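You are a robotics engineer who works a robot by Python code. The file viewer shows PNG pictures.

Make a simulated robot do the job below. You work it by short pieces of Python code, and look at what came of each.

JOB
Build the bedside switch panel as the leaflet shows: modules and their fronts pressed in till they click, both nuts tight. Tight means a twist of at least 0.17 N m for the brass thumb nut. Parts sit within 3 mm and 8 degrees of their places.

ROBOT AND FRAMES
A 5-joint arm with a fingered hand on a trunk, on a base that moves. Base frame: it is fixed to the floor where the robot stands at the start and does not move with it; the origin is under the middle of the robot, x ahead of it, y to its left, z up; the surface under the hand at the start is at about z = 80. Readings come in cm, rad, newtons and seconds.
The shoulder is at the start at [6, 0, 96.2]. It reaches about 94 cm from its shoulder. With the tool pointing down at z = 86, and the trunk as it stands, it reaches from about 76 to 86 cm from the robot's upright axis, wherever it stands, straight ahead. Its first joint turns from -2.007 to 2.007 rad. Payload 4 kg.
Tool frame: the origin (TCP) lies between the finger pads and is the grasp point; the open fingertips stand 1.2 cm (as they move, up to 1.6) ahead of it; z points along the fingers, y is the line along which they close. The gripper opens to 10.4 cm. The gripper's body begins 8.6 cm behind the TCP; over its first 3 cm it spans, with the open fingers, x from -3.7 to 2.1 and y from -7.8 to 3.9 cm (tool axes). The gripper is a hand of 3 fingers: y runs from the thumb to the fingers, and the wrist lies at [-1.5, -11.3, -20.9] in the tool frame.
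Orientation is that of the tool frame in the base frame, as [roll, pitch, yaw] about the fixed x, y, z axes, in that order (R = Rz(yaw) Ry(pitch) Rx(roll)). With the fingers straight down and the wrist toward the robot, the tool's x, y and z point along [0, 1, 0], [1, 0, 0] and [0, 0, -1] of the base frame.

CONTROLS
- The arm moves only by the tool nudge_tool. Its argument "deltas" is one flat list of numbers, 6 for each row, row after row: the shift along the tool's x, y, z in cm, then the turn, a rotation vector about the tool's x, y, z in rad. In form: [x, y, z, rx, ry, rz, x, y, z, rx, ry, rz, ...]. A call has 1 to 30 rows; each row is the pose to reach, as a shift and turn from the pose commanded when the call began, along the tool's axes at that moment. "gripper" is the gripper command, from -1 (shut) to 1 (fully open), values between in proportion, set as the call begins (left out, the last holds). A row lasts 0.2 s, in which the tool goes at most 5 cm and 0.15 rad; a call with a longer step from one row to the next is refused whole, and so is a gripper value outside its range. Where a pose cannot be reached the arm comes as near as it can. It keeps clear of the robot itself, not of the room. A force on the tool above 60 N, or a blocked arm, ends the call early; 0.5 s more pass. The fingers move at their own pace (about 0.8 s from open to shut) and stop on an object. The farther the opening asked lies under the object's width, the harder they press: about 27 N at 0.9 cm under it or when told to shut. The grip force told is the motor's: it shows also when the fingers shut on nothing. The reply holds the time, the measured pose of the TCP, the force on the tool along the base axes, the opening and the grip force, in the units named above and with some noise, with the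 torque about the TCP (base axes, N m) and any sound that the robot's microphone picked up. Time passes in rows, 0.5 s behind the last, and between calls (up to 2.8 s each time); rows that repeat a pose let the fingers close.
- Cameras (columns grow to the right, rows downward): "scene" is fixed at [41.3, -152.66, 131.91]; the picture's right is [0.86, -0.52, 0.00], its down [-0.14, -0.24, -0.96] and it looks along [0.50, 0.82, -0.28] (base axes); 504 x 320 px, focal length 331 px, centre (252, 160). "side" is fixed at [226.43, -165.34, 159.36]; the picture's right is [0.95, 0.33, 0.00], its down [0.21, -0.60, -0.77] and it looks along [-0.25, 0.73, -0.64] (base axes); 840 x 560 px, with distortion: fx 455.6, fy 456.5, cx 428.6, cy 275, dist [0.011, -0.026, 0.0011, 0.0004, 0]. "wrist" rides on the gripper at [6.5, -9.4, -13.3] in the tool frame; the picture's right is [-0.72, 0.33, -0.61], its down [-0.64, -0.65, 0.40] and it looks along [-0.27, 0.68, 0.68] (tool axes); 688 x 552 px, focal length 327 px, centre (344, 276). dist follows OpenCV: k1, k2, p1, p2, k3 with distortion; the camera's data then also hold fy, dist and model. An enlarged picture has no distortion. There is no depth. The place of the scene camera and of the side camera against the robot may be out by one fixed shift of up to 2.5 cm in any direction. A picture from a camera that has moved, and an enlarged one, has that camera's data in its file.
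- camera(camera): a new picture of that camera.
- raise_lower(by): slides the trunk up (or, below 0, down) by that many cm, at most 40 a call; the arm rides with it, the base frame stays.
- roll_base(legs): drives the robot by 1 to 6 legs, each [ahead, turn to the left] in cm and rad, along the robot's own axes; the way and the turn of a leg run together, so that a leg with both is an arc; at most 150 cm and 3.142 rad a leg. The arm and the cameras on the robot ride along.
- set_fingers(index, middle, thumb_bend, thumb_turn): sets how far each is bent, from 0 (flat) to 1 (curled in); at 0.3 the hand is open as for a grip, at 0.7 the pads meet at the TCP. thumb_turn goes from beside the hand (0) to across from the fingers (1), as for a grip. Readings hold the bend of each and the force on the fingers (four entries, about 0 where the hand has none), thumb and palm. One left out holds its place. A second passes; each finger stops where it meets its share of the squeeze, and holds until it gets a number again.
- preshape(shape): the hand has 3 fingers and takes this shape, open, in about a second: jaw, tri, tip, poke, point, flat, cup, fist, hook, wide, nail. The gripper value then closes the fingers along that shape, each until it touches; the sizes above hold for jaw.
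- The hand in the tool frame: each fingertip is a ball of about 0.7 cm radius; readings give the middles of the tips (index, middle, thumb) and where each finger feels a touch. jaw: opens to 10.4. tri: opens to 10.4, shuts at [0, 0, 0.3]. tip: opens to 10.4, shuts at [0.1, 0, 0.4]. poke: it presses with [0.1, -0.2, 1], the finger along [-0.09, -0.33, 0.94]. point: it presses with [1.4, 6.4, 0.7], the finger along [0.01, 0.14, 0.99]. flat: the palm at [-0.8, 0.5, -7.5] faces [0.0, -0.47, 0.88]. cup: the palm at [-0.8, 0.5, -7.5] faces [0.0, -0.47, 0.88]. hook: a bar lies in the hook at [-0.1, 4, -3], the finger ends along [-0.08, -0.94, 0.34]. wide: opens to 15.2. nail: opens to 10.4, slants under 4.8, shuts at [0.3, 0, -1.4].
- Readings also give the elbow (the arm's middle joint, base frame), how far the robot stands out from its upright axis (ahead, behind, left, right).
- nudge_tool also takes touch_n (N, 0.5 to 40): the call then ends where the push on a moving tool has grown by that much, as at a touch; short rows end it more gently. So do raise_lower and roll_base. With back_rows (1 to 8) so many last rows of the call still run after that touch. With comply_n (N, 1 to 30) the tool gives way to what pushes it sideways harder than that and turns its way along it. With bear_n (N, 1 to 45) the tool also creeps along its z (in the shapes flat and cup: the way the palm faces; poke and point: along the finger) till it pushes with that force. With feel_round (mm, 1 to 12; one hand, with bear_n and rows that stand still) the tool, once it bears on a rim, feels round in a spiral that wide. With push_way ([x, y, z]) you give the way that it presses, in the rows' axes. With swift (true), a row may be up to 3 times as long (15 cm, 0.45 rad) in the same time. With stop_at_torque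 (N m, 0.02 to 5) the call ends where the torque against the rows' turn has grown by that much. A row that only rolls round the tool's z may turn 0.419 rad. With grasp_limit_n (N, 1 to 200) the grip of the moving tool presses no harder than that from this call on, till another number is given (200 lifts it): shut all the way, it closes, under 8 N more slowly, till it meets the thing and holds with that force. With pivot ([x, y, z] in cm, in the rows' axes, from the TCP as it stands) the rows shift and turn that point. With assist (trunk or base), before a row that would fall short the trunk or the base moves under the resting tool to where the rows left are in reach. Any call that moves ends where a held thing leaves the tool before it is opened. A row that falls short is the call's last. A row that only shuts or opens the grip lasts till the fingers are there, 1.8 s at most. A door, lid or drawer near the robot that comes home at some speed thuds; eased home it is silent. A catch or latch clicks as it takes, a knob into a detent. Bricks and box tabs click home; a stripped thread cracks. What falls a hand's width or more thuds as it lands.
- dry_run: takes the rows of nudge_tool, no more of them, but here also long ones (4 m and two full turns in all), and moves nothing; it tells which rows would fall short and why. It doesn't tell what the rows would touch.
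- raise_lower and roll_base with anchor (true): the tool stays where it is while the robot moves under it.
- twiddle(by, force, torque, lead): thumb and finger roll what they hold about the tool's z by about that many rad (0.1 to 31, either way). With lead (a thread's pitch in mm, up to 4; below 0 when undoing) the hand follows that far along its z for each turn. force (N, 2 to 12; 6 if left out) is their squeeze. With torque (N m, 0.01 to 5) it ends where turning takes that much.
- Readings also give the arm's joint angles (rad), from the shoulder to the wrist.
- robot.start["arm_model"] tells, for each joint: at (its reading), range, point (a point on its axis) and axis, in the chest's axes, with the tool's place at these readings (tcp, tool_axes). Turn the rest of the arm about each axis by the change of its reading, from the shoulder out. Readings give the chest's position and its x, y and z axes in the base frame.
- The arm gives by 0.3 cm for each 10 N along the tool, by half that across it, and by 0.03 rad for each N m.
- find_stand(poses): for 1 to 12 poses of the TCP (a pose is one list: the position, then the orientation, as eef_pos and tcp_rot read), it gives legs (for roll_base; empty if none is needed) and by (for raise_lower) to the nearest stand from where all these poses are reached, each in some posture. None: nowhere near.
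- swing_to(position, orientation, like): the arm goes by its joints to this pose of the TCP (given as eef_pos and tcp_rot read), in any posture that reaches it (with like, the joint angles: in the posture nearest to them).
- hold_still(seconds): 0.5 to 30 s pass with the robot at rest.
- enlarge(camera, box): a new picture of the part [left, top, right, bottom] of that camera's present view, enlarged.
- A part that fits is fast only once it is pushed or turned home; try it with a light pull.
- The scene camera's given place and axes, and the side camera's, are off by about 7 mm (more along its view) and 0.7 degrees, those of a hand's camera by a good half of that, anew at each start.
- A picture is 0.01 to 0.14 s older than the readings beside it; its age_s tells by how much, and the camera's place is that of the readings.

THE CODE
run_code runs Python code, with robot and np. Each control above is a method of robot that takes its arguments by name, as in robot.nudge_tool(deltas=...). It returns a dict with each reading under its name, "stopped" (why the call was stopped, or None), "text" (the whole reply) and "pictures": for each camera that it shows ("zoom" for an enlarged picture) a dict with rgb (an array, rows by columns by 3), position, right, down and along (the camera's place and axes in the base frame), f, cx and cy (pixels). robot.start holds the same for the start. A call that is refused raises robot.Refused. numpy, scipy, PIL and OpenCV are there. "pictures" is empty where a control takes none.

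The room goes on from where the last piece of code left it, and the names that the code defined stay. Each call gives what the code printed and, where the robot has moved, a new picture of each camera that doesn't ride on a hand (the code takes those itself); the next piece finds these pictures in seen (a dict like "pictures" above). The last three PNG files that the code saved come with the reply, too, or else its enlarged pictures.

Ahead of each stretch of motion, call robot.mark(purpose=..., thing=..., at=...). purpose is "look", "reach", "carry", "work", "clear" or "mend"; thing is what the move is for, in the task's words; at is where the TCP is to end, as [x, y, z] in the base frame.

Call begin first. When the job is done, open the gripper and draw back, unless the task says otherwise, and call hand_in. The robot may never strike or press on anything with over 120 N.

Request:
begin()

```text
The code runs in /workdir/runs/start0.
clock: 0.0
eef_pos: [58.66, -33.57, 101.88]
tcp_rot: [-3.142, -0.002, 0.973]
contact_force: [0.1, -0.9, 0.2]
moment: [-0.01, 0.05, -0.02]
width: 10.35
grasp_force: 0.0
shape: jaw
bend: [0.3, 0.3, 0.3, 0.97]
finger forces: [0.0, 0.0, 0.1, 0.0, 0.1, 0.1]
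fingertips: [[0.63, 5.84, 0.32], [-1.08, 5.91, 0.46], [0.01, -5.88, 0.21]]
joint angles: [0.593, 0.363, 0.0, 1.419, 0.0, 0.714, 0.005]
elbow: [18.84, -8.59, 126.41]
trunk travel left (down, up): [-47.5, 51.5]
robot x, y, heading: [-0.33, -0.18, -0.004]
stands out: [64.8, 28.6, 32.6, 39.5]
chest position: [0.02, -0.01, 96.16]
chest axes: [[1.0, 0.0, 0.0], [0.0, 1.0, 0.0], [0.0, 0.0, 1.0]]
at 0 s; pictures: scene, side
```

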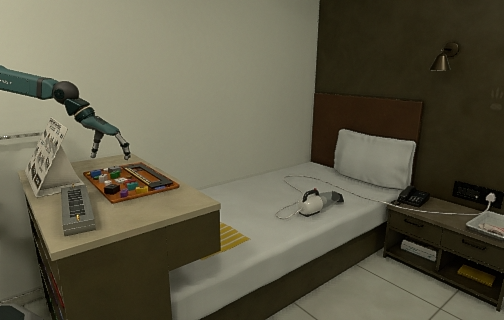

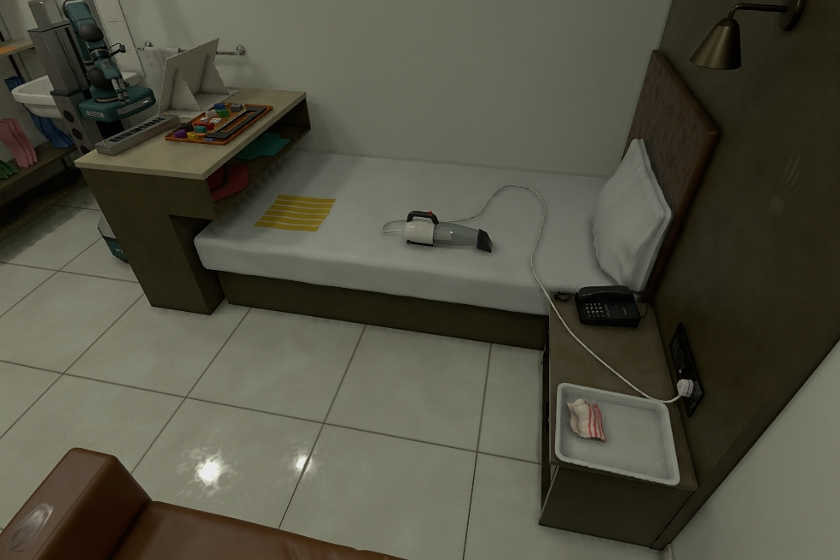

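```python
import numpy as np, cv2, json
from PIL import Image
print(robot.start.keys())
for k,v in robot.start.items():
    if k not in('pictures',): print(k, v)
def save(p,name,scale=1):
    im=Image.fromarray(np.asarray(p['rgb']).astype(np.uint8))
    if scale!=1: im=im.resize((int(im.width*scale),int(im.height*scale)),Image.LANCZOS)
    im.save(name)
r=robot.camera(camera='wrist'); w0=r['pictures']['wrist']; save(w0,'w0.png',1.5)
print({k:v for k,v in w0.items() if k!='rgb'})
r=robot.enlarge(camera='scene',box=[10,100,200,250]); z=r['pictures']['zoom']; save(z,'z0.png'); print(z['rgb'].shape,{k:v for k,v in z.items() if k!='rgb'})
r=robot.enlarge(camera='side',box=[80,20,320,180]); z=r['pictures']['zoom']; save(z,'z1.png');print(z['rgb'].shape,{k:v for k,v in z.items() if k!='rgb'})
```

```text
dict_keys(['stopped', 'text', 'clock', 'eef_pos', 'tcp_rot', 'contact_force', 'moment', 'width', 'grasp_force', 'shape', 'bend', 'finger forces', 'fingertips', 'joint angles', 'elbow', 'trunk travel left (down, up)', 'robot x, y, heading', 'stands out', 'chest position', 'chest axes', 'pictures', 'arm_model'])
stopped None
text clock: 0.0
eef_pos: [58.66, -33.57, 101.88]
tcp_rot: [-3.142, -0.002, 0.973]
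contact_force: [0.1, -0.9, 0.2]
moment: [-0.01, 0.05, -0.02]
width: 10.35
grasp_force: 0.0
shape: jaw
bend: [0.3, 0.3, 0.3, 0.97]
finger forces: [0.0, 0.0, 0.1, 0.0, 0.1, 0.1]
fingertips: [[0.63, 5.84, 0.32], [-1.08, 5.91, 0.46], [0.01, -5.88, 0.21]]
joint angles: [0.593, 0.363, 0.0, 1.419, 0.0, 0.714, 0.005]
elbow: [18.84, -8.59, 126.41]
trunk travel left (down, up): [-47.5, 51.5]
robot x, y, heading: [-0.33, -0.18, -0.004]
stands out: [64.8, 28.6, 32.6, 39.5]
chest position: [0.02, -0.01, 96.16]
chest axes: [[1.0, 0.0, 0.0], [0.0, 1.0, 0.0], [0.0, 0.0, 1.0]]
clock 0.0
eef_pos [58.66, -33.57, 101.88]
tcp_rot [-3.142, -0.002, 0.973]
contact_force [0.1, -0.9, 0.2]
moment [-0.01, 0.05, -0.02]
width 10.35
grasp_force 0.0
shape jaw
bend [0.3, 0.3, 0.3, 0.97]
finger forces [0.0, 0.0, 0.1, 0.0, 0.1, 0.1]
fingertips [[0.63, 5.84, 0.32], [-1.08, 5.91, 0.46], [0.01, -5.88, 0.21]]
joint angles [0.593, 0.363, 0.0, 1.419, 0.0, 0.714, 0.005]
elbow [18.84, -8.59, 126.41]
trunk travel left (down, up) [-47.5, 51.5]
robot x, y, heading [-0.33, -0.18, -0.004]
stands out [64.8, 28.6, 32.6, 39.5]
chest position [0.02, -0.01, 96.16]
chest axes [[1.0, 0.0, 0.0], [0.0, 1.0, 0.0], [0.0, 0.0, 1.0]]
arm_model {'at': [0.59271, 0.36216, 0.0, 1.41878, 0.0, 0.71471, 0.00593], 'range': [[-1.95477, 1.95477], [-0.31416, 2.70526], [0.0, 0.0], [0.03491, 2.56563], [0.0, 0.0], [-2.00713, 2.00713], [-3.00197, 3.00197]], 'point': [[6.0, 0.0, -9.99], [6.0, 0.0, 0.01], [8.99, -2.02, 9.53], [18.87, -8.67, 30.42], [28.72, -15.31, 31.7], [48.28, -28.48, 26.67], [51.77, -30.84, 21.08]], 'axis': [[0.0, 0.0, -1.0], [0.5587, 0.8294, 0.0], [0.0, 0.0, 0.0], [0.5587, 0.8294, 0.0], [0.0, 0.0, 0.0], [0.5587, 0.8294, 0.0], [0.4992, -0.3363, -0.7985]], 'slides': [False, False, False, False, False, False, False], 'tcp': [58.55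, -33.56, 5.76], 'tool_axes': [[0.5626, 0.8267, 0.0036], [0.8267, -0.5626, 0.0001], [0.0021, 0.0029, -1.0]]}
{'position': array([ 54.38, -22.83, 115.24]), 'right': array([-0.136 , -0.7797,  0.6112]), 'down': array([-0.8989, -0.1624, -0.407 ]), 'along': array([ 0.4167, -0.6048, -0.6787]), 'f': 327.3, 'cx': 344.0, 'cy': 276.0, 'age_s': 0.126}
(320, 504, 3) {'position': array([  41.3 , -152.66,  131.91]), 'right': array([ 0.8556, -0.5176,  0.    ]), 'down': array([-0.144 , -0.2381, -0.9605]), 'along': array([ 0.4972,  0.8218, -0.2782]), 'f': 706.2, 'cx': 537.6, 'cy': 128.0, 'age_s': 0.109}
(564, 840, 3) {'position': array([ 226.43, -165.34,  159.36]), 'right': array([0.9452, 0.3265, 0.    ]), 'down': array([ 0.2083, -0.6029, -0.7702]), 'along': array([-0.2515,  0.7279, -0.6379]), 'f': 1561.5, 'cx': 1212.0, 'cy': 887.7, 'age_s': 0.105}
at 0 s; pictures: w0.png, z0.png, z1.png
```

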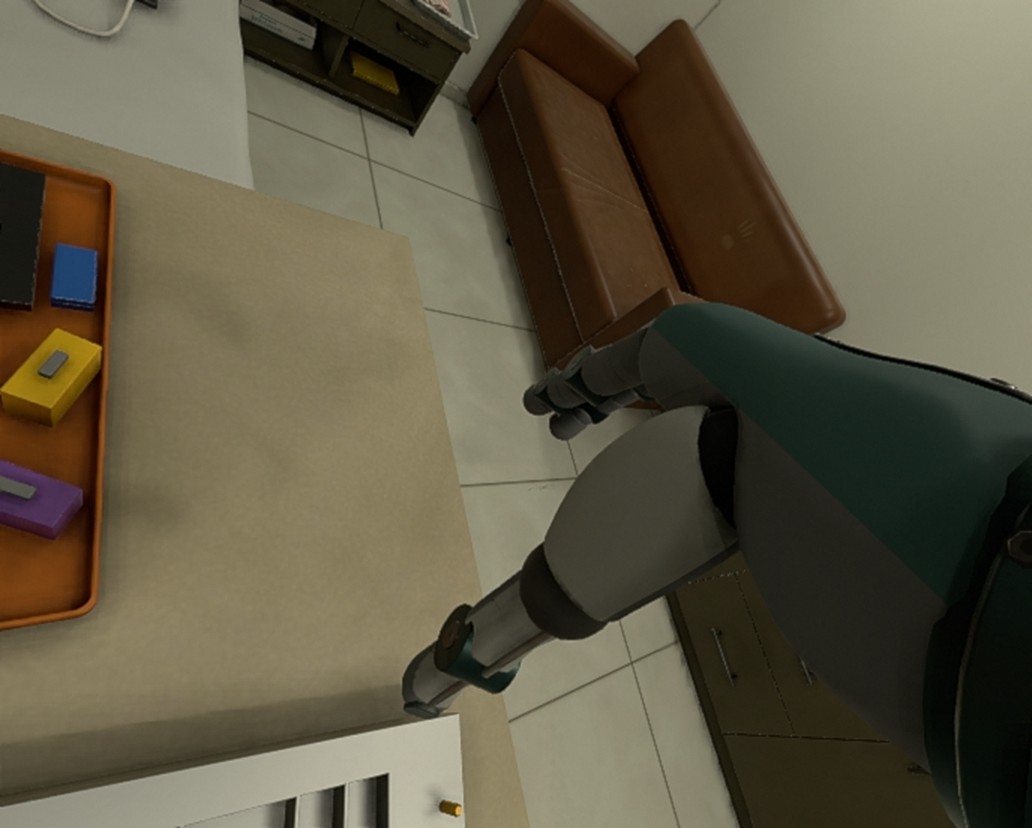

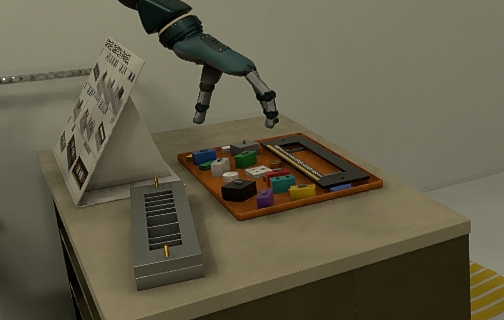

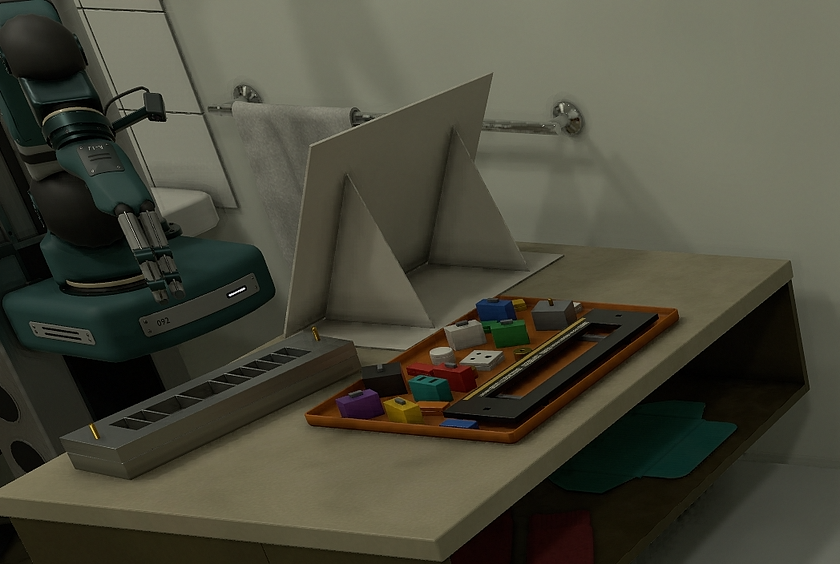

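```python
r=robot.enlarge(camera='scene',box=[15,112,85,200]); zl=r['pictures']['zoom']; save(zl,'z0.png',2); print(zl['rgb'].shape,{k:v for k,v in zl.items() if k!='rgb'})
r=robot.enlarge(camera='scene',box=[80,158,184,210]); zt=r['pictures']['zoom']; save(zt,'z1.png',2); print(zt['rgb'].shape,{k:v for k,v in zt.items() if k!='rgb'})
r=robot.enlarge(camera='side',box=[160,88,280,152]); zs=r['pictures']['zoom']; save(zs,'z2.png',1.5);print(zs['rgb'].shape,{k:v for k,v in zs.items() if k!='rgb'})
```

```text
(320, 504, 3) {'position': array([  41.3 , -152.66,  131.91]), 'right': array([ 0.8556, -0.5176,  0.    ]), 'down': array([-0.144 , -0.2381, -0.9605]), 'along': array([ 0.4972,  0.8218, -0.2782]), 'f': 1203.8, 'cx': 916.4, 'cy': 174.5, 'age_s': 0.109}
(320, 504, 3) {'position': array([  41.3 , -152.66,  131.91]), 'right': array([ 0.8556, -0.5176,  0.    ]), 'down': array([-0.144 , -0.2381, -0.9605]), 'along': array([ 0.4972,  0.8218, -0.2782]), 'f': 1604.2, 'cx': 833.5, 'cy': 43.7, 'age_s': 0.109}
(564, 840, 3) {'position': array([ 226.43, -165.34,  159.36]), 'right': array([0.9452, 0.3265, 0.    ]), 'down': array([ 0.2083, -0.6029, -0.7702]), 'along': array([-0.2515,  0.7279, -0.6379]), 'f': 3169.2, 'cx': 1873.7, 'cy': 1361.0, 'age_s': 0.105}
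at 0 s; pictures: z0.png, z1.png, z2.png
```

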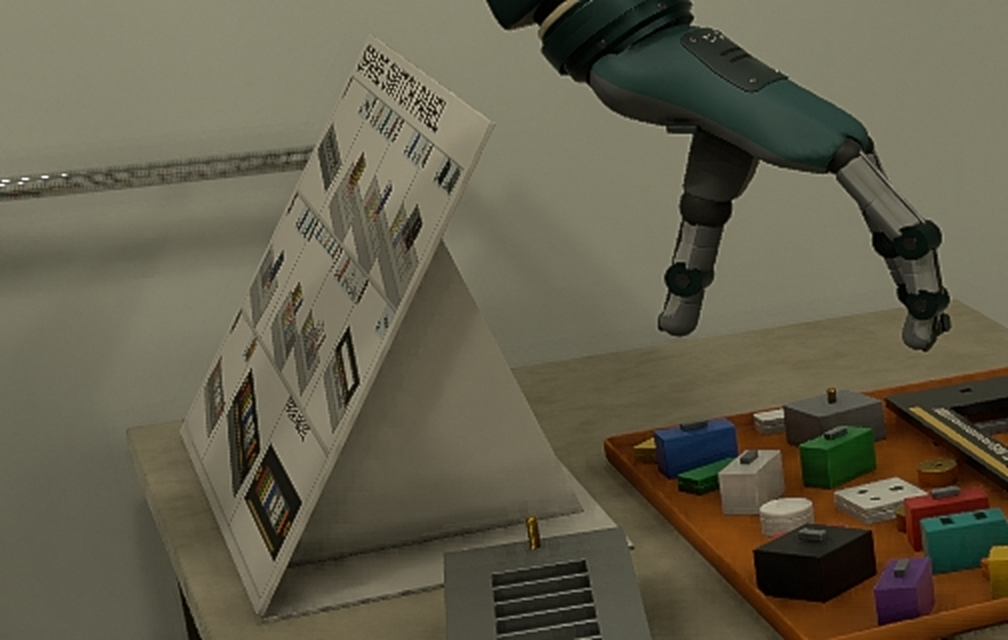

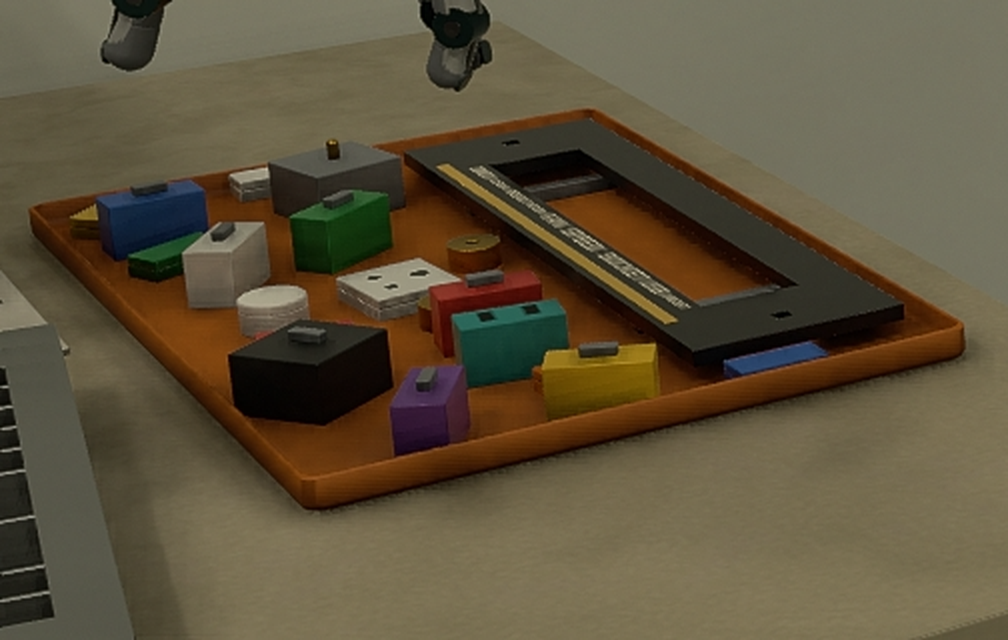

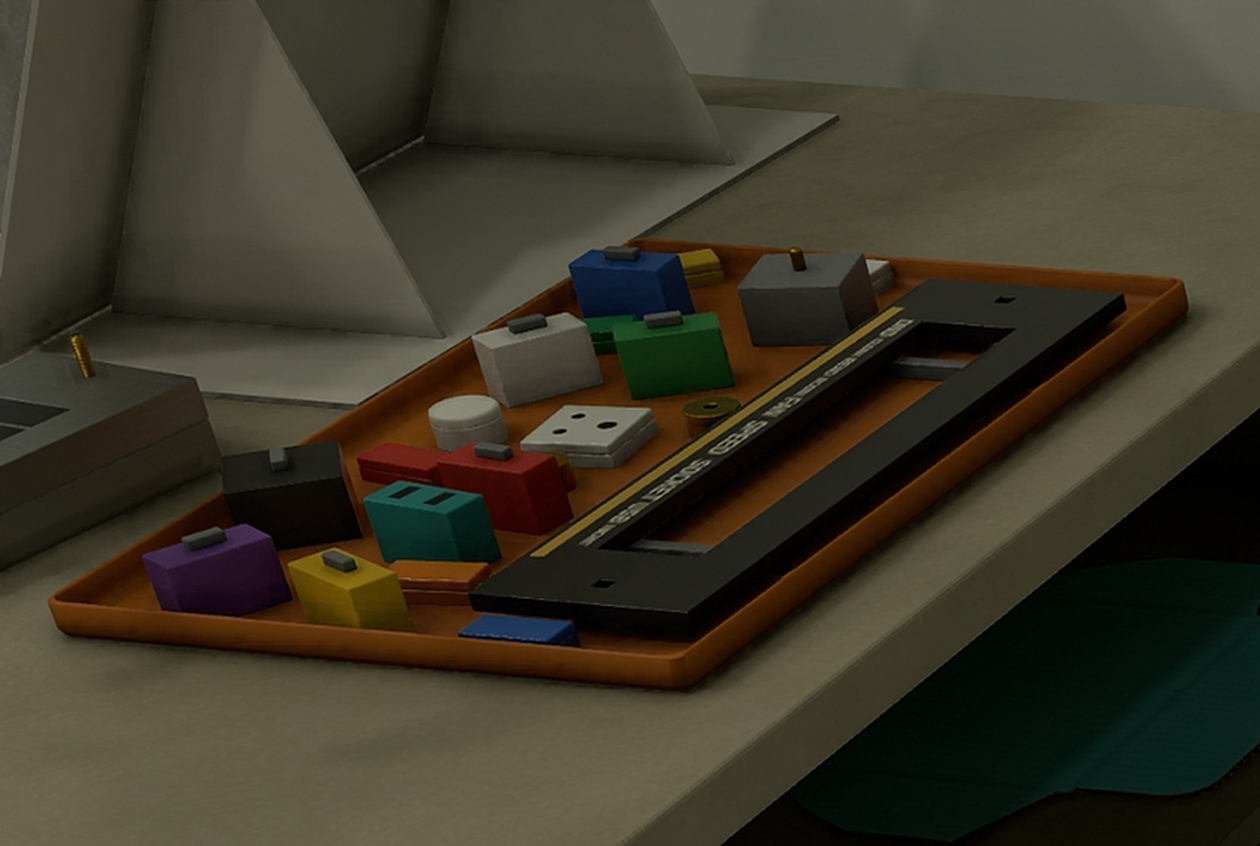

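```python
from scipy.spatial.transform import Rotation as Rot
np.set_printoptions(precision=3,suppress=True,linewidth=160)
def ray(p,u,v):
    d=np.array(p['along'])+np.array(p['right'])*(u-p['cx'])/p['f']+np.array(p['down'])*(v-p['cy'])/p.get('fy',p['f'])
    return np.array(p['position'],float),d/np.linalg.norm(d)
def onz(p,u,v,z):
    o,d=ray(p,u,v); return o+d*(z-o[2])/d[2]
def proj(p,X):
    X=np.asarray(X,float); q=X-np.array(p['position'])
    zz=q@np.array(p['along'])
    return np.stack([p['cx']+p['f']*(q@np.array(p['right']))/zz,p['cy']+p.get('fy',p['f'])*(q@np.array(p['down']))/zz],-1)
def tri(obs):
    A=np.zeros((3,3));b=np.zeros(3)
    rs=[ray(*o) for o in obs]
    for o,d in rs:
        M=np.eye(3)-np.outer(d,d);A+=M;b+=M@o
    X=np.linalg.solve(A,b)
    return X,[float(np.linalg.norm(np.cross(X-o,d))) for o,d in rs]
zside={'position': np.array([ 226.43, -165.34,  159.36]), 'right': np.array([0.9452, 0.3265, 0.    ]), 'down': np.array([ 0.2083, -0.6029, -0.7702]), 'along': np.array([-0.2515,  0.7279, -0.6379]), 'f': 1561.5, 'cx': 1212.0, 'cy': 887.7}
zscene={'position': np.array([  41.3 , -152.66,  131.91]), 'right': np.array([ 0.8556, -0.5176,  0.    ]), 'down': np.array([-0.144 , -0.2381, -0.9605]), 'along': np.array([ 0.4972,  0.8218, -0.2782]), 'f': 706.2, 'cx': 537.6, 'cy': 128.0}
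print('leaf top near',tri([(zl,494/2,124/2),(zside,310,145)]))
print('leaf top far',tri([(zl,371/2,35/2),(zside,493,73)]))
print('leaf bot near',tri([(zl,262/2,615/2),(zside,284,336)]))
print('stud far',tri([(zl,532/2,520/2),(zside,314,327)]))
print('stud near',tri([(zscene,166,245),(zside,92,425)]))
print('tray near-left',tri([(zt,310/2,482/2),(zs,52/1.5,601/1.5)]))
print('tray near-right',tri([(zt,962/2,325/2),(zs,685/1.5,660/1.5)]))
print('tray far-right',tri([(zt,592/2,110/2),(zs,1184/1.5,280/1.5)]))
print('tray far-left',tri([(zt,32/2,208/2),(zs,635/1.5,241/1.5)]))
print('dimmer',tri([(zt,333/2,142/2),(zs,796/1.5,250/1.5)]))
print('yellow peg',tri([(zt,598/2,346/2),(zs,339/1.5,557/1.5),(w0,54/1.5,362/1.5)]))
print('desk corner',tri([(zscene,470,220),(zside,440,541),(w0,409/1.5,237/1.5)]))
print('stud near',tri([(zscene,166,245),(zside,92,425),(w0,456/1.5,810/1.5)]))
for n,(u,v) in dict(lfb=(181/2,432/2)).items(): print(n,onz(zl,u,v,80.2))
```

```text
leaf top near (array([ 46.146,   0.794, 105.564]), [0.7961857382266978, 0.7961857382266715])
leaf top far (array([ 40.86 ,  42.758, 105.309]), [0.9971472265389599, 0.9971472265389794])
leaf bot near (array([31.061, -0.646, 79.546]), [0.7718122613145357, 0.771812261314532])
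stud far (array([44.717, -7.136, 84.636]), [0.7605850907660083, 0.7605850907660042])
stud near (array([ 43.857, -41.224,  84.753]), [0.8849307490489696, 0.8849307490489752])
tray near-left (array([ 56.475, -23.146,  80.401]), [0.7117004206064437, 0.7117004206064599])
tray near-right (array([ 84.874, -19.253,  80.326]), [0.7651687205953115, 0.7651687205952988])
tray far-right (array([78.849, 24.77 , 80.295]), [0.7033922254776594, 0.7033922254776581])
tray far-left (array([50.416, 20.919, 80.355]), [0.8526770314602671, 0.8526770314602399])
dimmer (array([64.156, 16.193, 82.943]), [0.7948266860670526, 0.7948266860670689])
yellow peg (array([ 69.727, -19.544,  83.074]), [1.0501955482066232, 1.235198852753265, 1.547674414421588])
desk corner (array([ 93.972, -43.11 ,  79.247]), [0.8884298496519961, 1.175170555417803, 1.4489066024025714])
stud near (array([ 44.78 , -41.382,  84.675]), [1.4438125649920492, 0.7924292469971784, 1.3279216516458319])
lfb [25.558 41.466 80.2  ]
at 0 s; pictures: none, as the robot has not moved
```

```python
def rectify(p,O,ex,ey,W,H,s):
    # O top-left 3D, ex, ey unit vectors, size in cm, s px/cm
    xs,ys=np.meshgrid((np.arange(int(W*s))+.5)/s,(np.arange(int(H*s))+.5)/s)
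    X=np.asarray(O)+xs[...,None]*np.asarray(ex)+ys[...,None]*np.asarray(ey)
    uv=proj(p,X).astype(np.float32)-0.5
    return cv2.remap(np.asarray(p['rgb']).astype(np.uint8),uv[...,0],uv[...,1],cv2.INTER_CUBIC)
cs=[ray(zl,u/2,v/2) for u,v in [(371,35),(491,123),(260,613),(181,432)]]
dirs=[o+d*100 for o,d in cs]
acc=np.zeros((900,1260,3));cnt=np.zeros((900,1260,1))
for box in ([10,114,94,167],[10,148,94,201]):
    z=robot.enlarge(camera='scene',box=box)['pictures']['zoom']; print(z['f'])
    src=np.array([proj(z,X) for X in dirs],np.float32)
    Hm=cv2.getPerspectiveTransform(src,np.array([[0,0],[1260,0],[1260,900],[0,900]],np.float32))
    a=cv2.warpPerspective(z['rgb'].astype(np.uint8),Hm,(1260,900),flags=cv2.INTER_CUBIC)
    m=cv2.warpPerspective(np.ones(z['rgb'].shape[:2],np.uint8),Hm,(1260,900),flags=cv2.INTER_NEAREST)
    m=cv2.erode(m,np.ones((15,15),np.uint8))
    acc+=a*m[...,None];cnt+=m[...,None]
Image.fromarray(np.clip(acc/np.maximum(cnt,1)*1.5,0,255).astype(np.uint8)).save('leaf.png')
z=robot.enlarge(camera='side',box=[0,0,340,330])['pictures']['zoom'];save(z,'z1.png',1.5); zrob=z
z=robot.enlarge(camera='scene',box=[0,120,250,320])['pictures']['zoom'];save(z,'z2.png',2); zdesk=z
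```

```text
1986.2
1986.2
at 0 s; pictures: leaf.png, z1.png, z2.png
```

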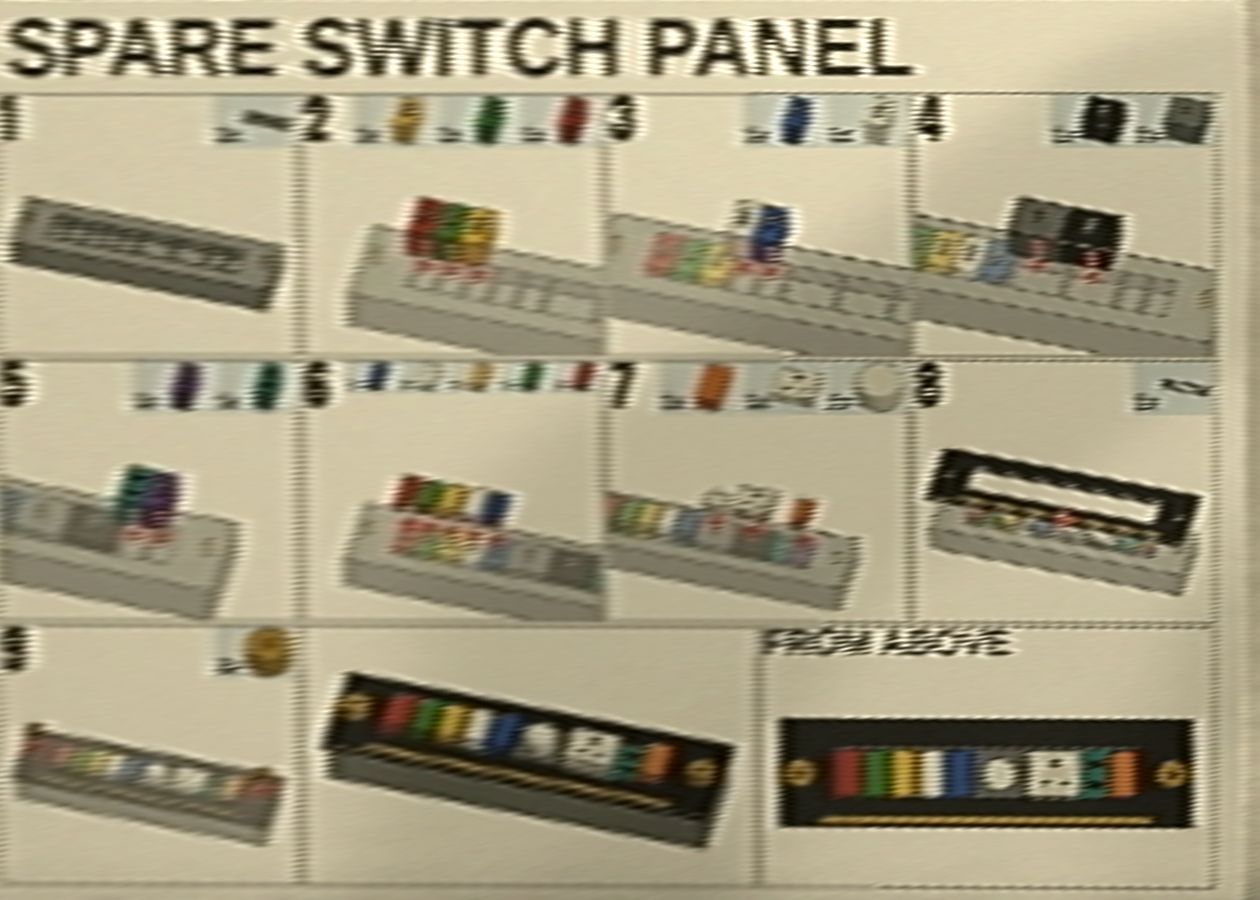

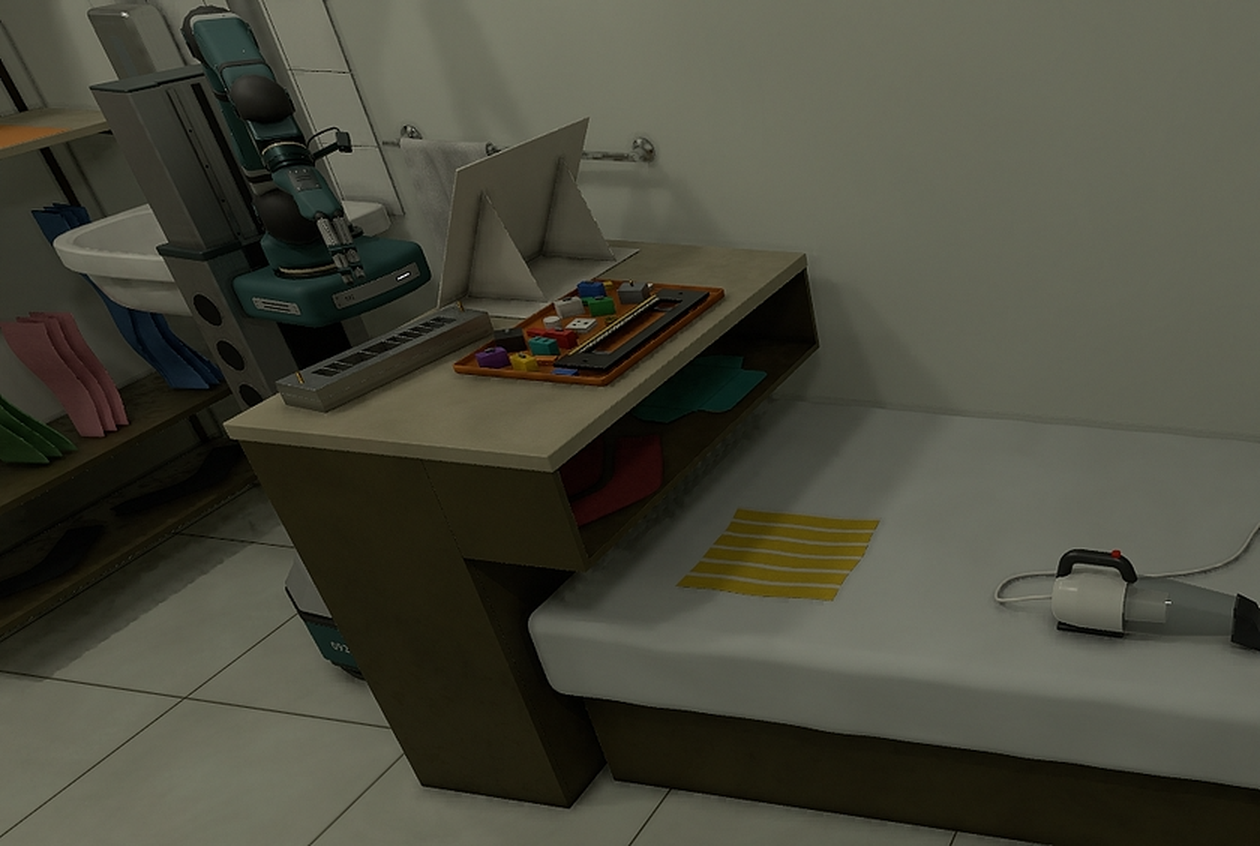

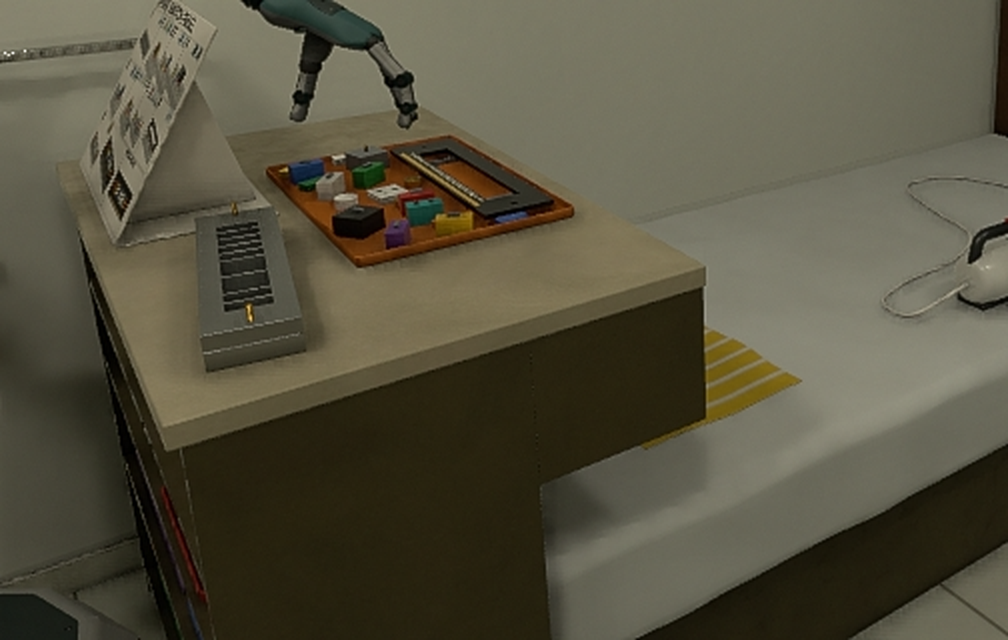

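```python
def zoom(cam,box):
    return robot.enlarge(camera=cam,box=[float(b) for b in box])['pictures']['zoom']
S1=zoom('side',[150,75,290,169]); print(S1['f'],S1['rgb'].shape)
S2=zoom('side',[70,85,210,179])
C1=zoom('scene',[80,155,164,208]); C2=zoom('scene',[105,155,189,208]); C3=zoom('scene',[38,180,122,238])
def topview(p,x0,x1,y0,y1,z,s):
    # picture up = +x, left = +y
    return rectify(p,[x1,y1,z],[0,-1,0],[-1,0,0],y1-y0,x1-x0,s)
def grid(img,x0,x1,y0,y1,s,step=5):
    img=img.copy()
    for x in range(int(np.ceil(x0/step))*step,int(x1)+1,step):
        v=int((x1-x)*s); cv2.line(img,(0,v),(12,v),(255,255,255),1); cv2.putText(img,str(x),(14,v+4),0,0.45,(255,255,255),1)
    for y in range(int(np.ceil(y0/step))*step,int(y1)+1,step):
        u=int((y1-y)*s); cv2.line(img,(u,0),(u,12),(255,255,255),1); cv2.putText(img,str(y),(u-8,26),0,0.45,(255,255,255),1)
    return img
def gam(img,g=0.65): return (255*(np.asarray(img)/255.)**g).astype(np.uint8)
Image.fromarray(grid(gam(topview(S1,46,88,-28,28,82.0,22)),46,88,-28,28,22)).save('a.png')
Image.fromarray(cv2.resize(gam(C1['rgb']),None,fx=2.5,fy=2.5,interpolation=cv2.INTER_CUBIC)).save('b.png')
Image.fromarray(cv2.resize(gam(S2['rgb']),None,fx=1.6,fy=1.6,interpolation=cv2.INTER_CUBIC)).save('c.png')
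```

```text
2711.8 (564, 840, 3)
at 0 s; pictures: a.png, b.png, c.png
```

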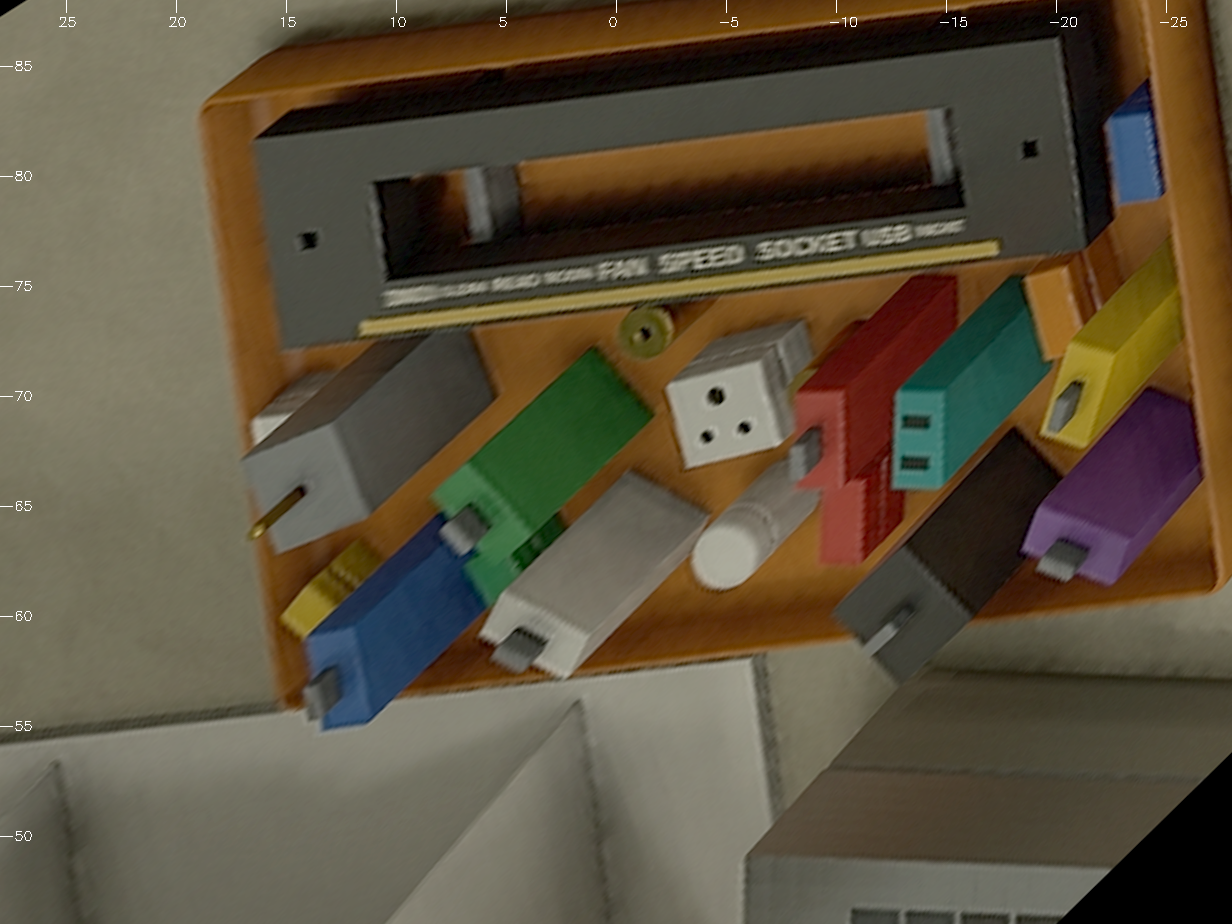

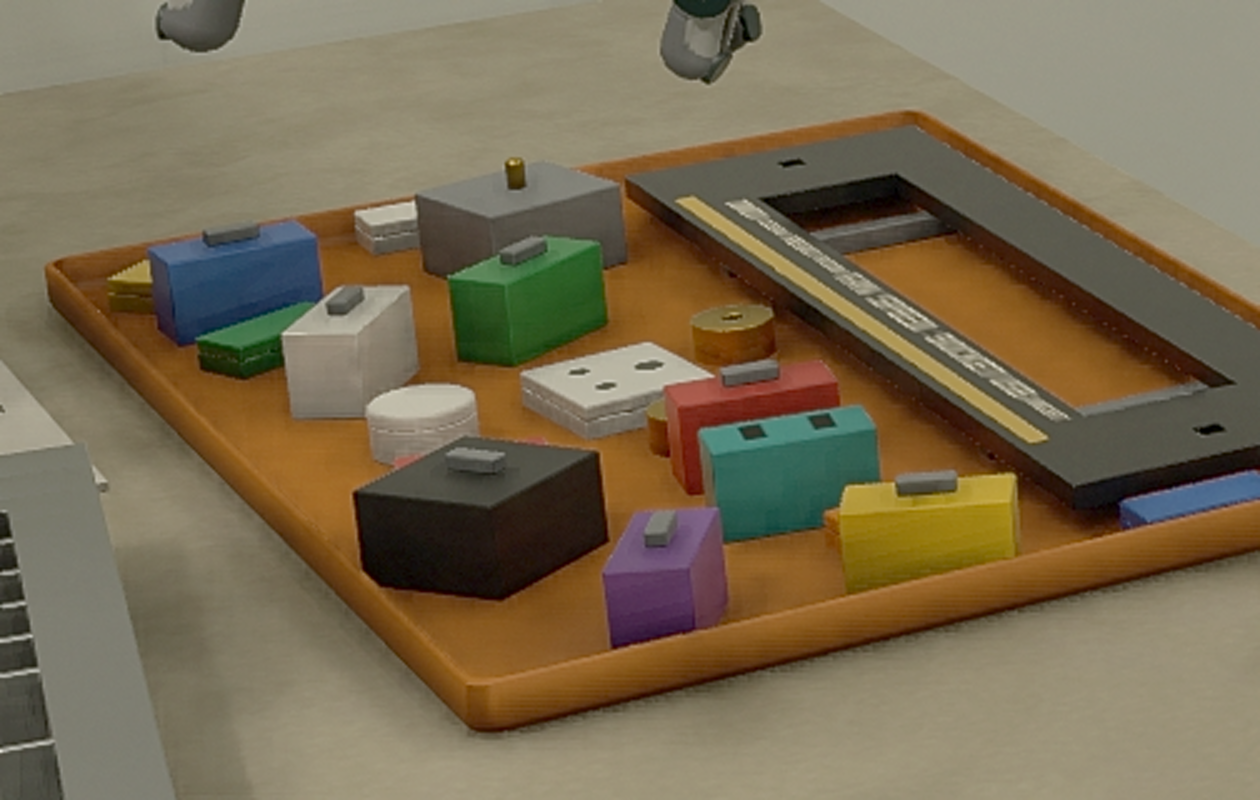

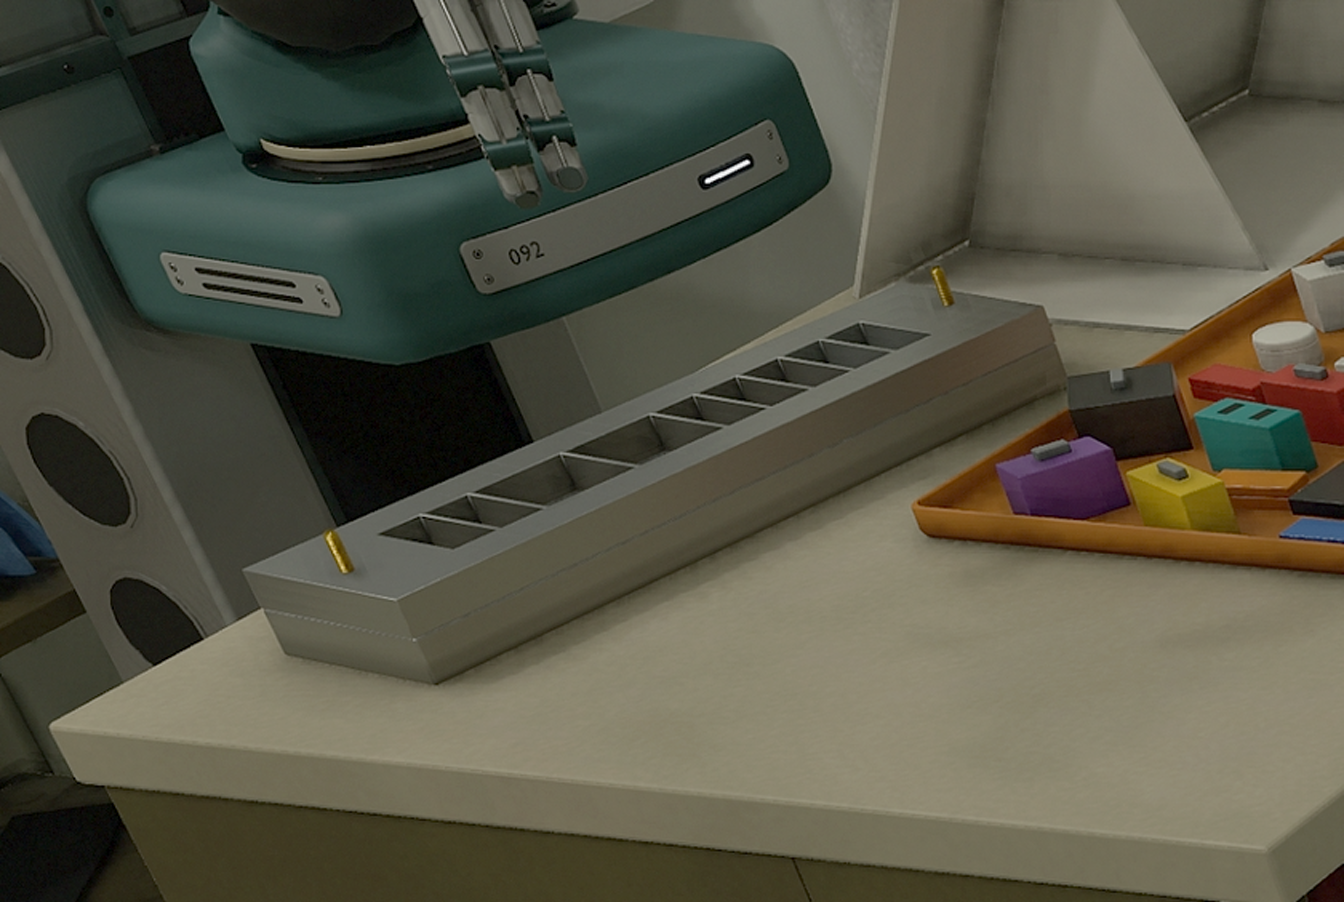

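```python
import time
A1=zoom('scene',[0,55,150,170]); Image.fromarray(cv2.resize(gam(A1['rgb']),None,fx=2.5,fy=2.5,interpolation=cv2.INTER_CUBIC)).save('a.png'); print(A1['f'],A1['cx'],A1['cy'])
A2=zoom('side',[0,90,260,330]); Image.fromarray(cv2.resize(gam(A2['rgb'],0.5),None,fx=1.5,fy=1.5,interpolation=cv2.INTER_CUBIC)).save('b.png')
A3=zoom('scene',[0,240,126,320]); Image.fromarray(cv2.resize(gam(A3['rgb'],0.5),None,fx=2,fy=2,interpolation=cv2.INTER_CUBIC)).save('c.png')
```

```text
921.1 701.2 292.2
at 0 s; pictures: a.png, b.png, c.png
```

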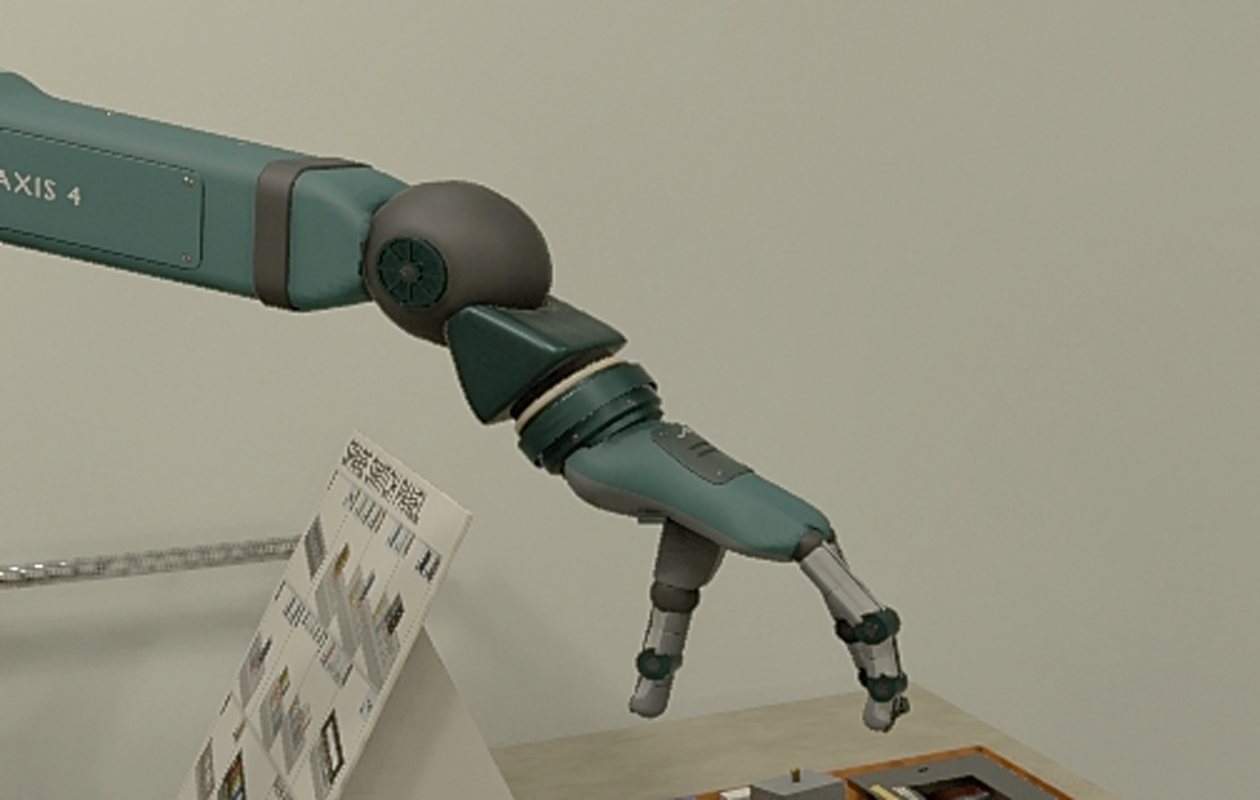

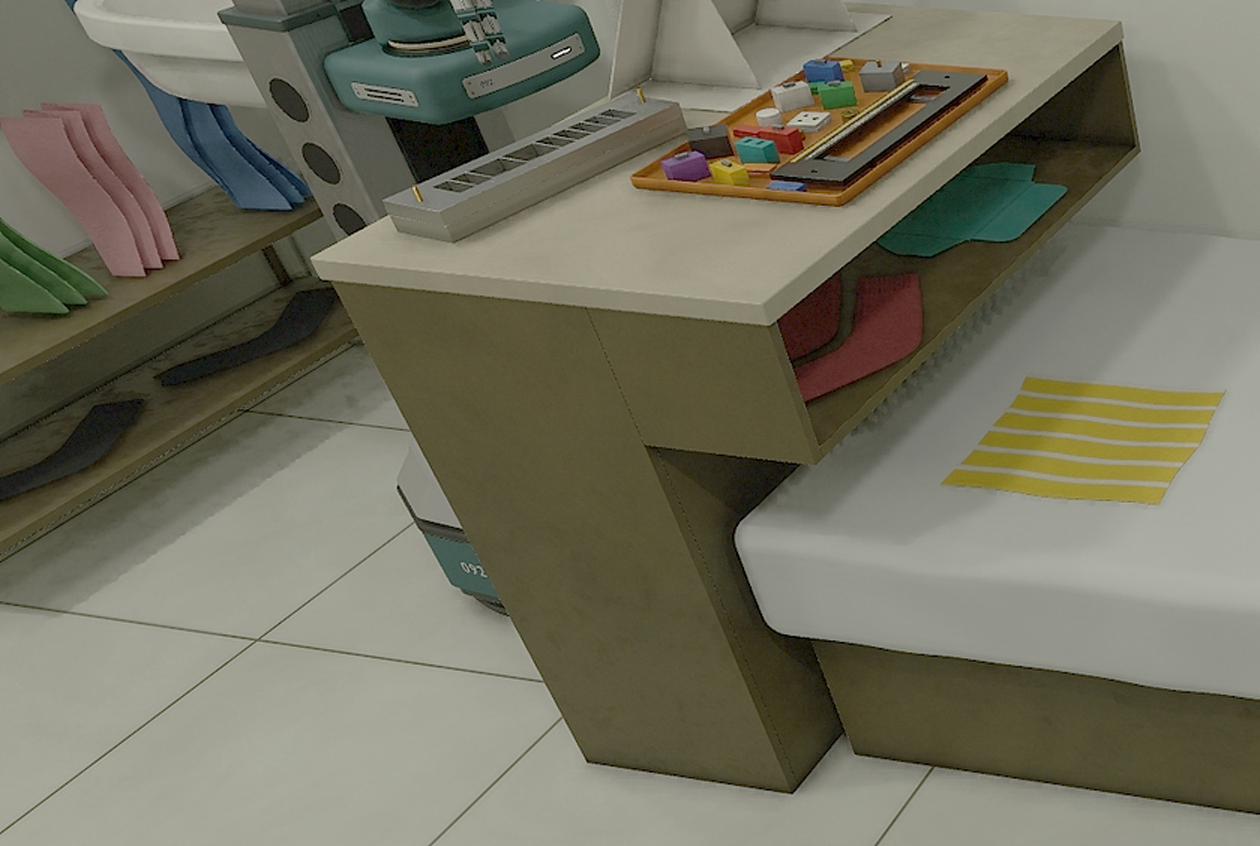

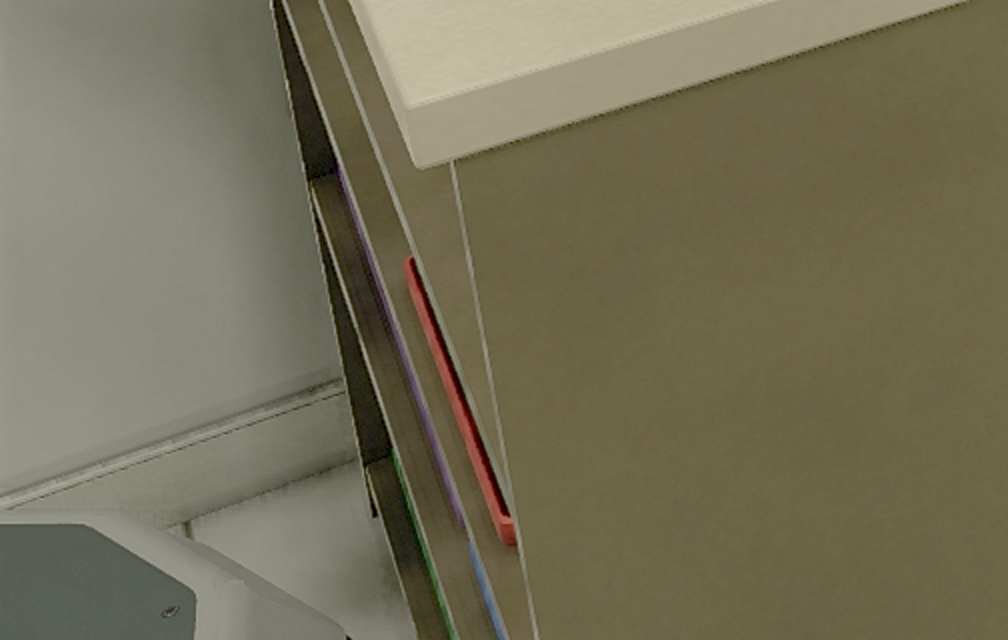

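```python
for n,(u,v) in dict(wheel=(500,612),deskfoot1=(587,762),deskfoot2=(793,792),tile1=(258,639),tile2=(245,411),shelf_far=(358,340),shelf_near=(0,560),bed=(855,754)).items():
    print(n,onz(A2,u/1.5,v/1.5,0))
for zz in (5,10,20,25,30):
    print(zz,'base corner side',onz(A2,398/1.5,487/1.5,zz),onz(A2,450/1.5,583/1.5,zz),' scene',onz(A3,347/2,636/2,zz),onz(A3,125/2,512/2,zz),onz(A3,195/2,598/2,zz))
for zz in (10,15): print('low shelf',zz,onz(A2,355/1.5,325/1.5,zz),onz(A2,0,540/1.5,zz))
for zz in (40,50): print('mid shelf',zz,onz(A2,322/1.5,210/1.5,zz),onz(A2,0,372/1.5,zz))
print('basin',[onz(A2,u/1.5,v/1.5,85) for u,v in [(80,10),(130,40),(230,45)]])
print('desk',[onz(A2,u/1.5,v/1.5,79.3) for u,v in [(312,259),(765,307),(1121,20)]],[onz(zdesk,u/2,v/2,79.3) for u,v in [(162,428),(705,267),(58,163),(420,108)]])
print('wall foot',onz(A3,0,570/2,0),onz(A3,350/2,462/2,0))
print('chest platform',[onz(A2,u/1.5,v/1.5,80) for u,v in [(326,62),(435,90),(598,30)]])
# arm silhouettes in arm plane
n=np.array([0.5587,0.8294,0]);P0=np.array([6,0,96.2])
def onplane(p,u,v,P0,n):
    o,d=ray(p,u,v);return o+d*((P0-o)@n)/(d@n)
r0=np.array([0.8294,-0.5587,0])
for nme,(u,v) in dict(balltop=(455,180),ballbot=(440,343),fa_low=(300,310),fa_low2=(0,245),fa_up=(300,158),blk=(480,421),ring=(530,465),palm=(580,497),thumbbase=(660,525),mcp=(812,548),pip=(872,625),dip=(884,686),tip=(878,714),th1=(675,597),th2=(657,663),tht=(648,700)).items():
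    X=onplane(A1,u/2.5,v/2.5,P0,n); print(nme,np.round([(X-P0)@r0-62.4,101.9-X[2]],1))
```

```text
wheel [ -1.989 -28.971   0.   ]
deskfoot1 [ 38.833 -52.506   0.   ]
deskfoot2 [ 71.515 -47.806   0.   ]
tile1 [-32.958 -47.089   0.   ]
tile2 [-100.199    4.181    0.   ]
shelf_far [-104.382   32.924    0.   ]
shelf_near [-94.281 -45.631   0.   ]
bed [ 74.786 -38.282   0.   ]
5 base corner side [-40.63  -11.362   5.   ] [ -8.662 -29.961   5.   ]  scene [22.218 24.309  5.   ] [ 9.136 45.688  5.   ] [13.647 33.443  5.   ]
10 base corner side [-31.979 -16.35   10.   ] [ -1.047 -34.347  10.   ]  scene [22.97  17.336 10.   ] [10.403 37.873 10.   ] [14.736 26.111 10.   ]
20 base corner side [-14.678 -26.325  20.   ] [ 14.183 -43.117  20.   ]  scene [24.473  3.392 20.   ] [12.938 22.244 20.   ] [16.915 11.447 20.   ]
25 base corner side [ -6.027 -31.313  25.   ] [ 21.798 -47.502  25.   ]  scene [25.225 -3.58  25.   ] [14.205 14.43  25.   ] [18.005  4.115 25.   ]
30 base corner side [  2.623 -36.3    30.   ] [ 29.413 -51.887  30.   ]  scene [ 25.977 -10.553  30.   ] [15.472  6.615 30.   ] [19.094 -3.217 30.   ]
low shelf 10 [-89.563  24.934  10.   ] [-79.875 -49.3    10.   ]
low shelf 15 [-78.985  18.564  15.   ] [-69.621 -53.185  15.   ]
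mid shelf 40 [-69.673  17.512  40.   ] [-63.786 -42.079  40.   ]
mid shelf 50 [-44.866   2.193  50.   ] [-39.471 -52.406  50.   ]
basin [array([-53.135, -10.977,  85.   ]), array([-33.563, -17.91 ,  85.   ]), array([-18.472, -14.865,  85.   ])]
desk [array([ 38.584, -53.028,  79.3  ]), array([ 95.451, -45.758,  79.3  ]), array([82.324, 49.989, 79.3  ])] [array([ 35.179, -50.421,  79.3  ]), array([ 92.893, -43.32 ,  79.3  ]), array([22.291, 47.571, 79.3  ]), array([79.301, 52.685, 79.3  ])]
wall foot [ 0.84  50.989  0.   ] [21.649 51.335  0.   ]
chest platform [array([-15.124,  -5.526,  80.   ]), array([ 9.092, -8.956, 80.   ]), array([11.359, 18.288, 80.   ])]
balltop [-13.5 -24.8]
ballbot [-15.4 -17.3]
fa_low [-22.  -18.8]
fa_low2 [-36.1 -21.8]
fa_up [-20.7 -25.8]
blk [-14.  -13.6]
ring [-11.9 -11.5]
palm [-9.7 -9.9]
thumbbase [-5.9 -8.6]
mcp [ 1.5 -7.5]
pip [ 4.  -3.8]
dip [ 4.3 -0.7]
tip [3.8 0.7]
th1 [-5.6 -5. ]
th2 [-7.  -1.7]
tht [-7.7  0.2]
at 0 s; pictures: none, as the robot has not moved
```

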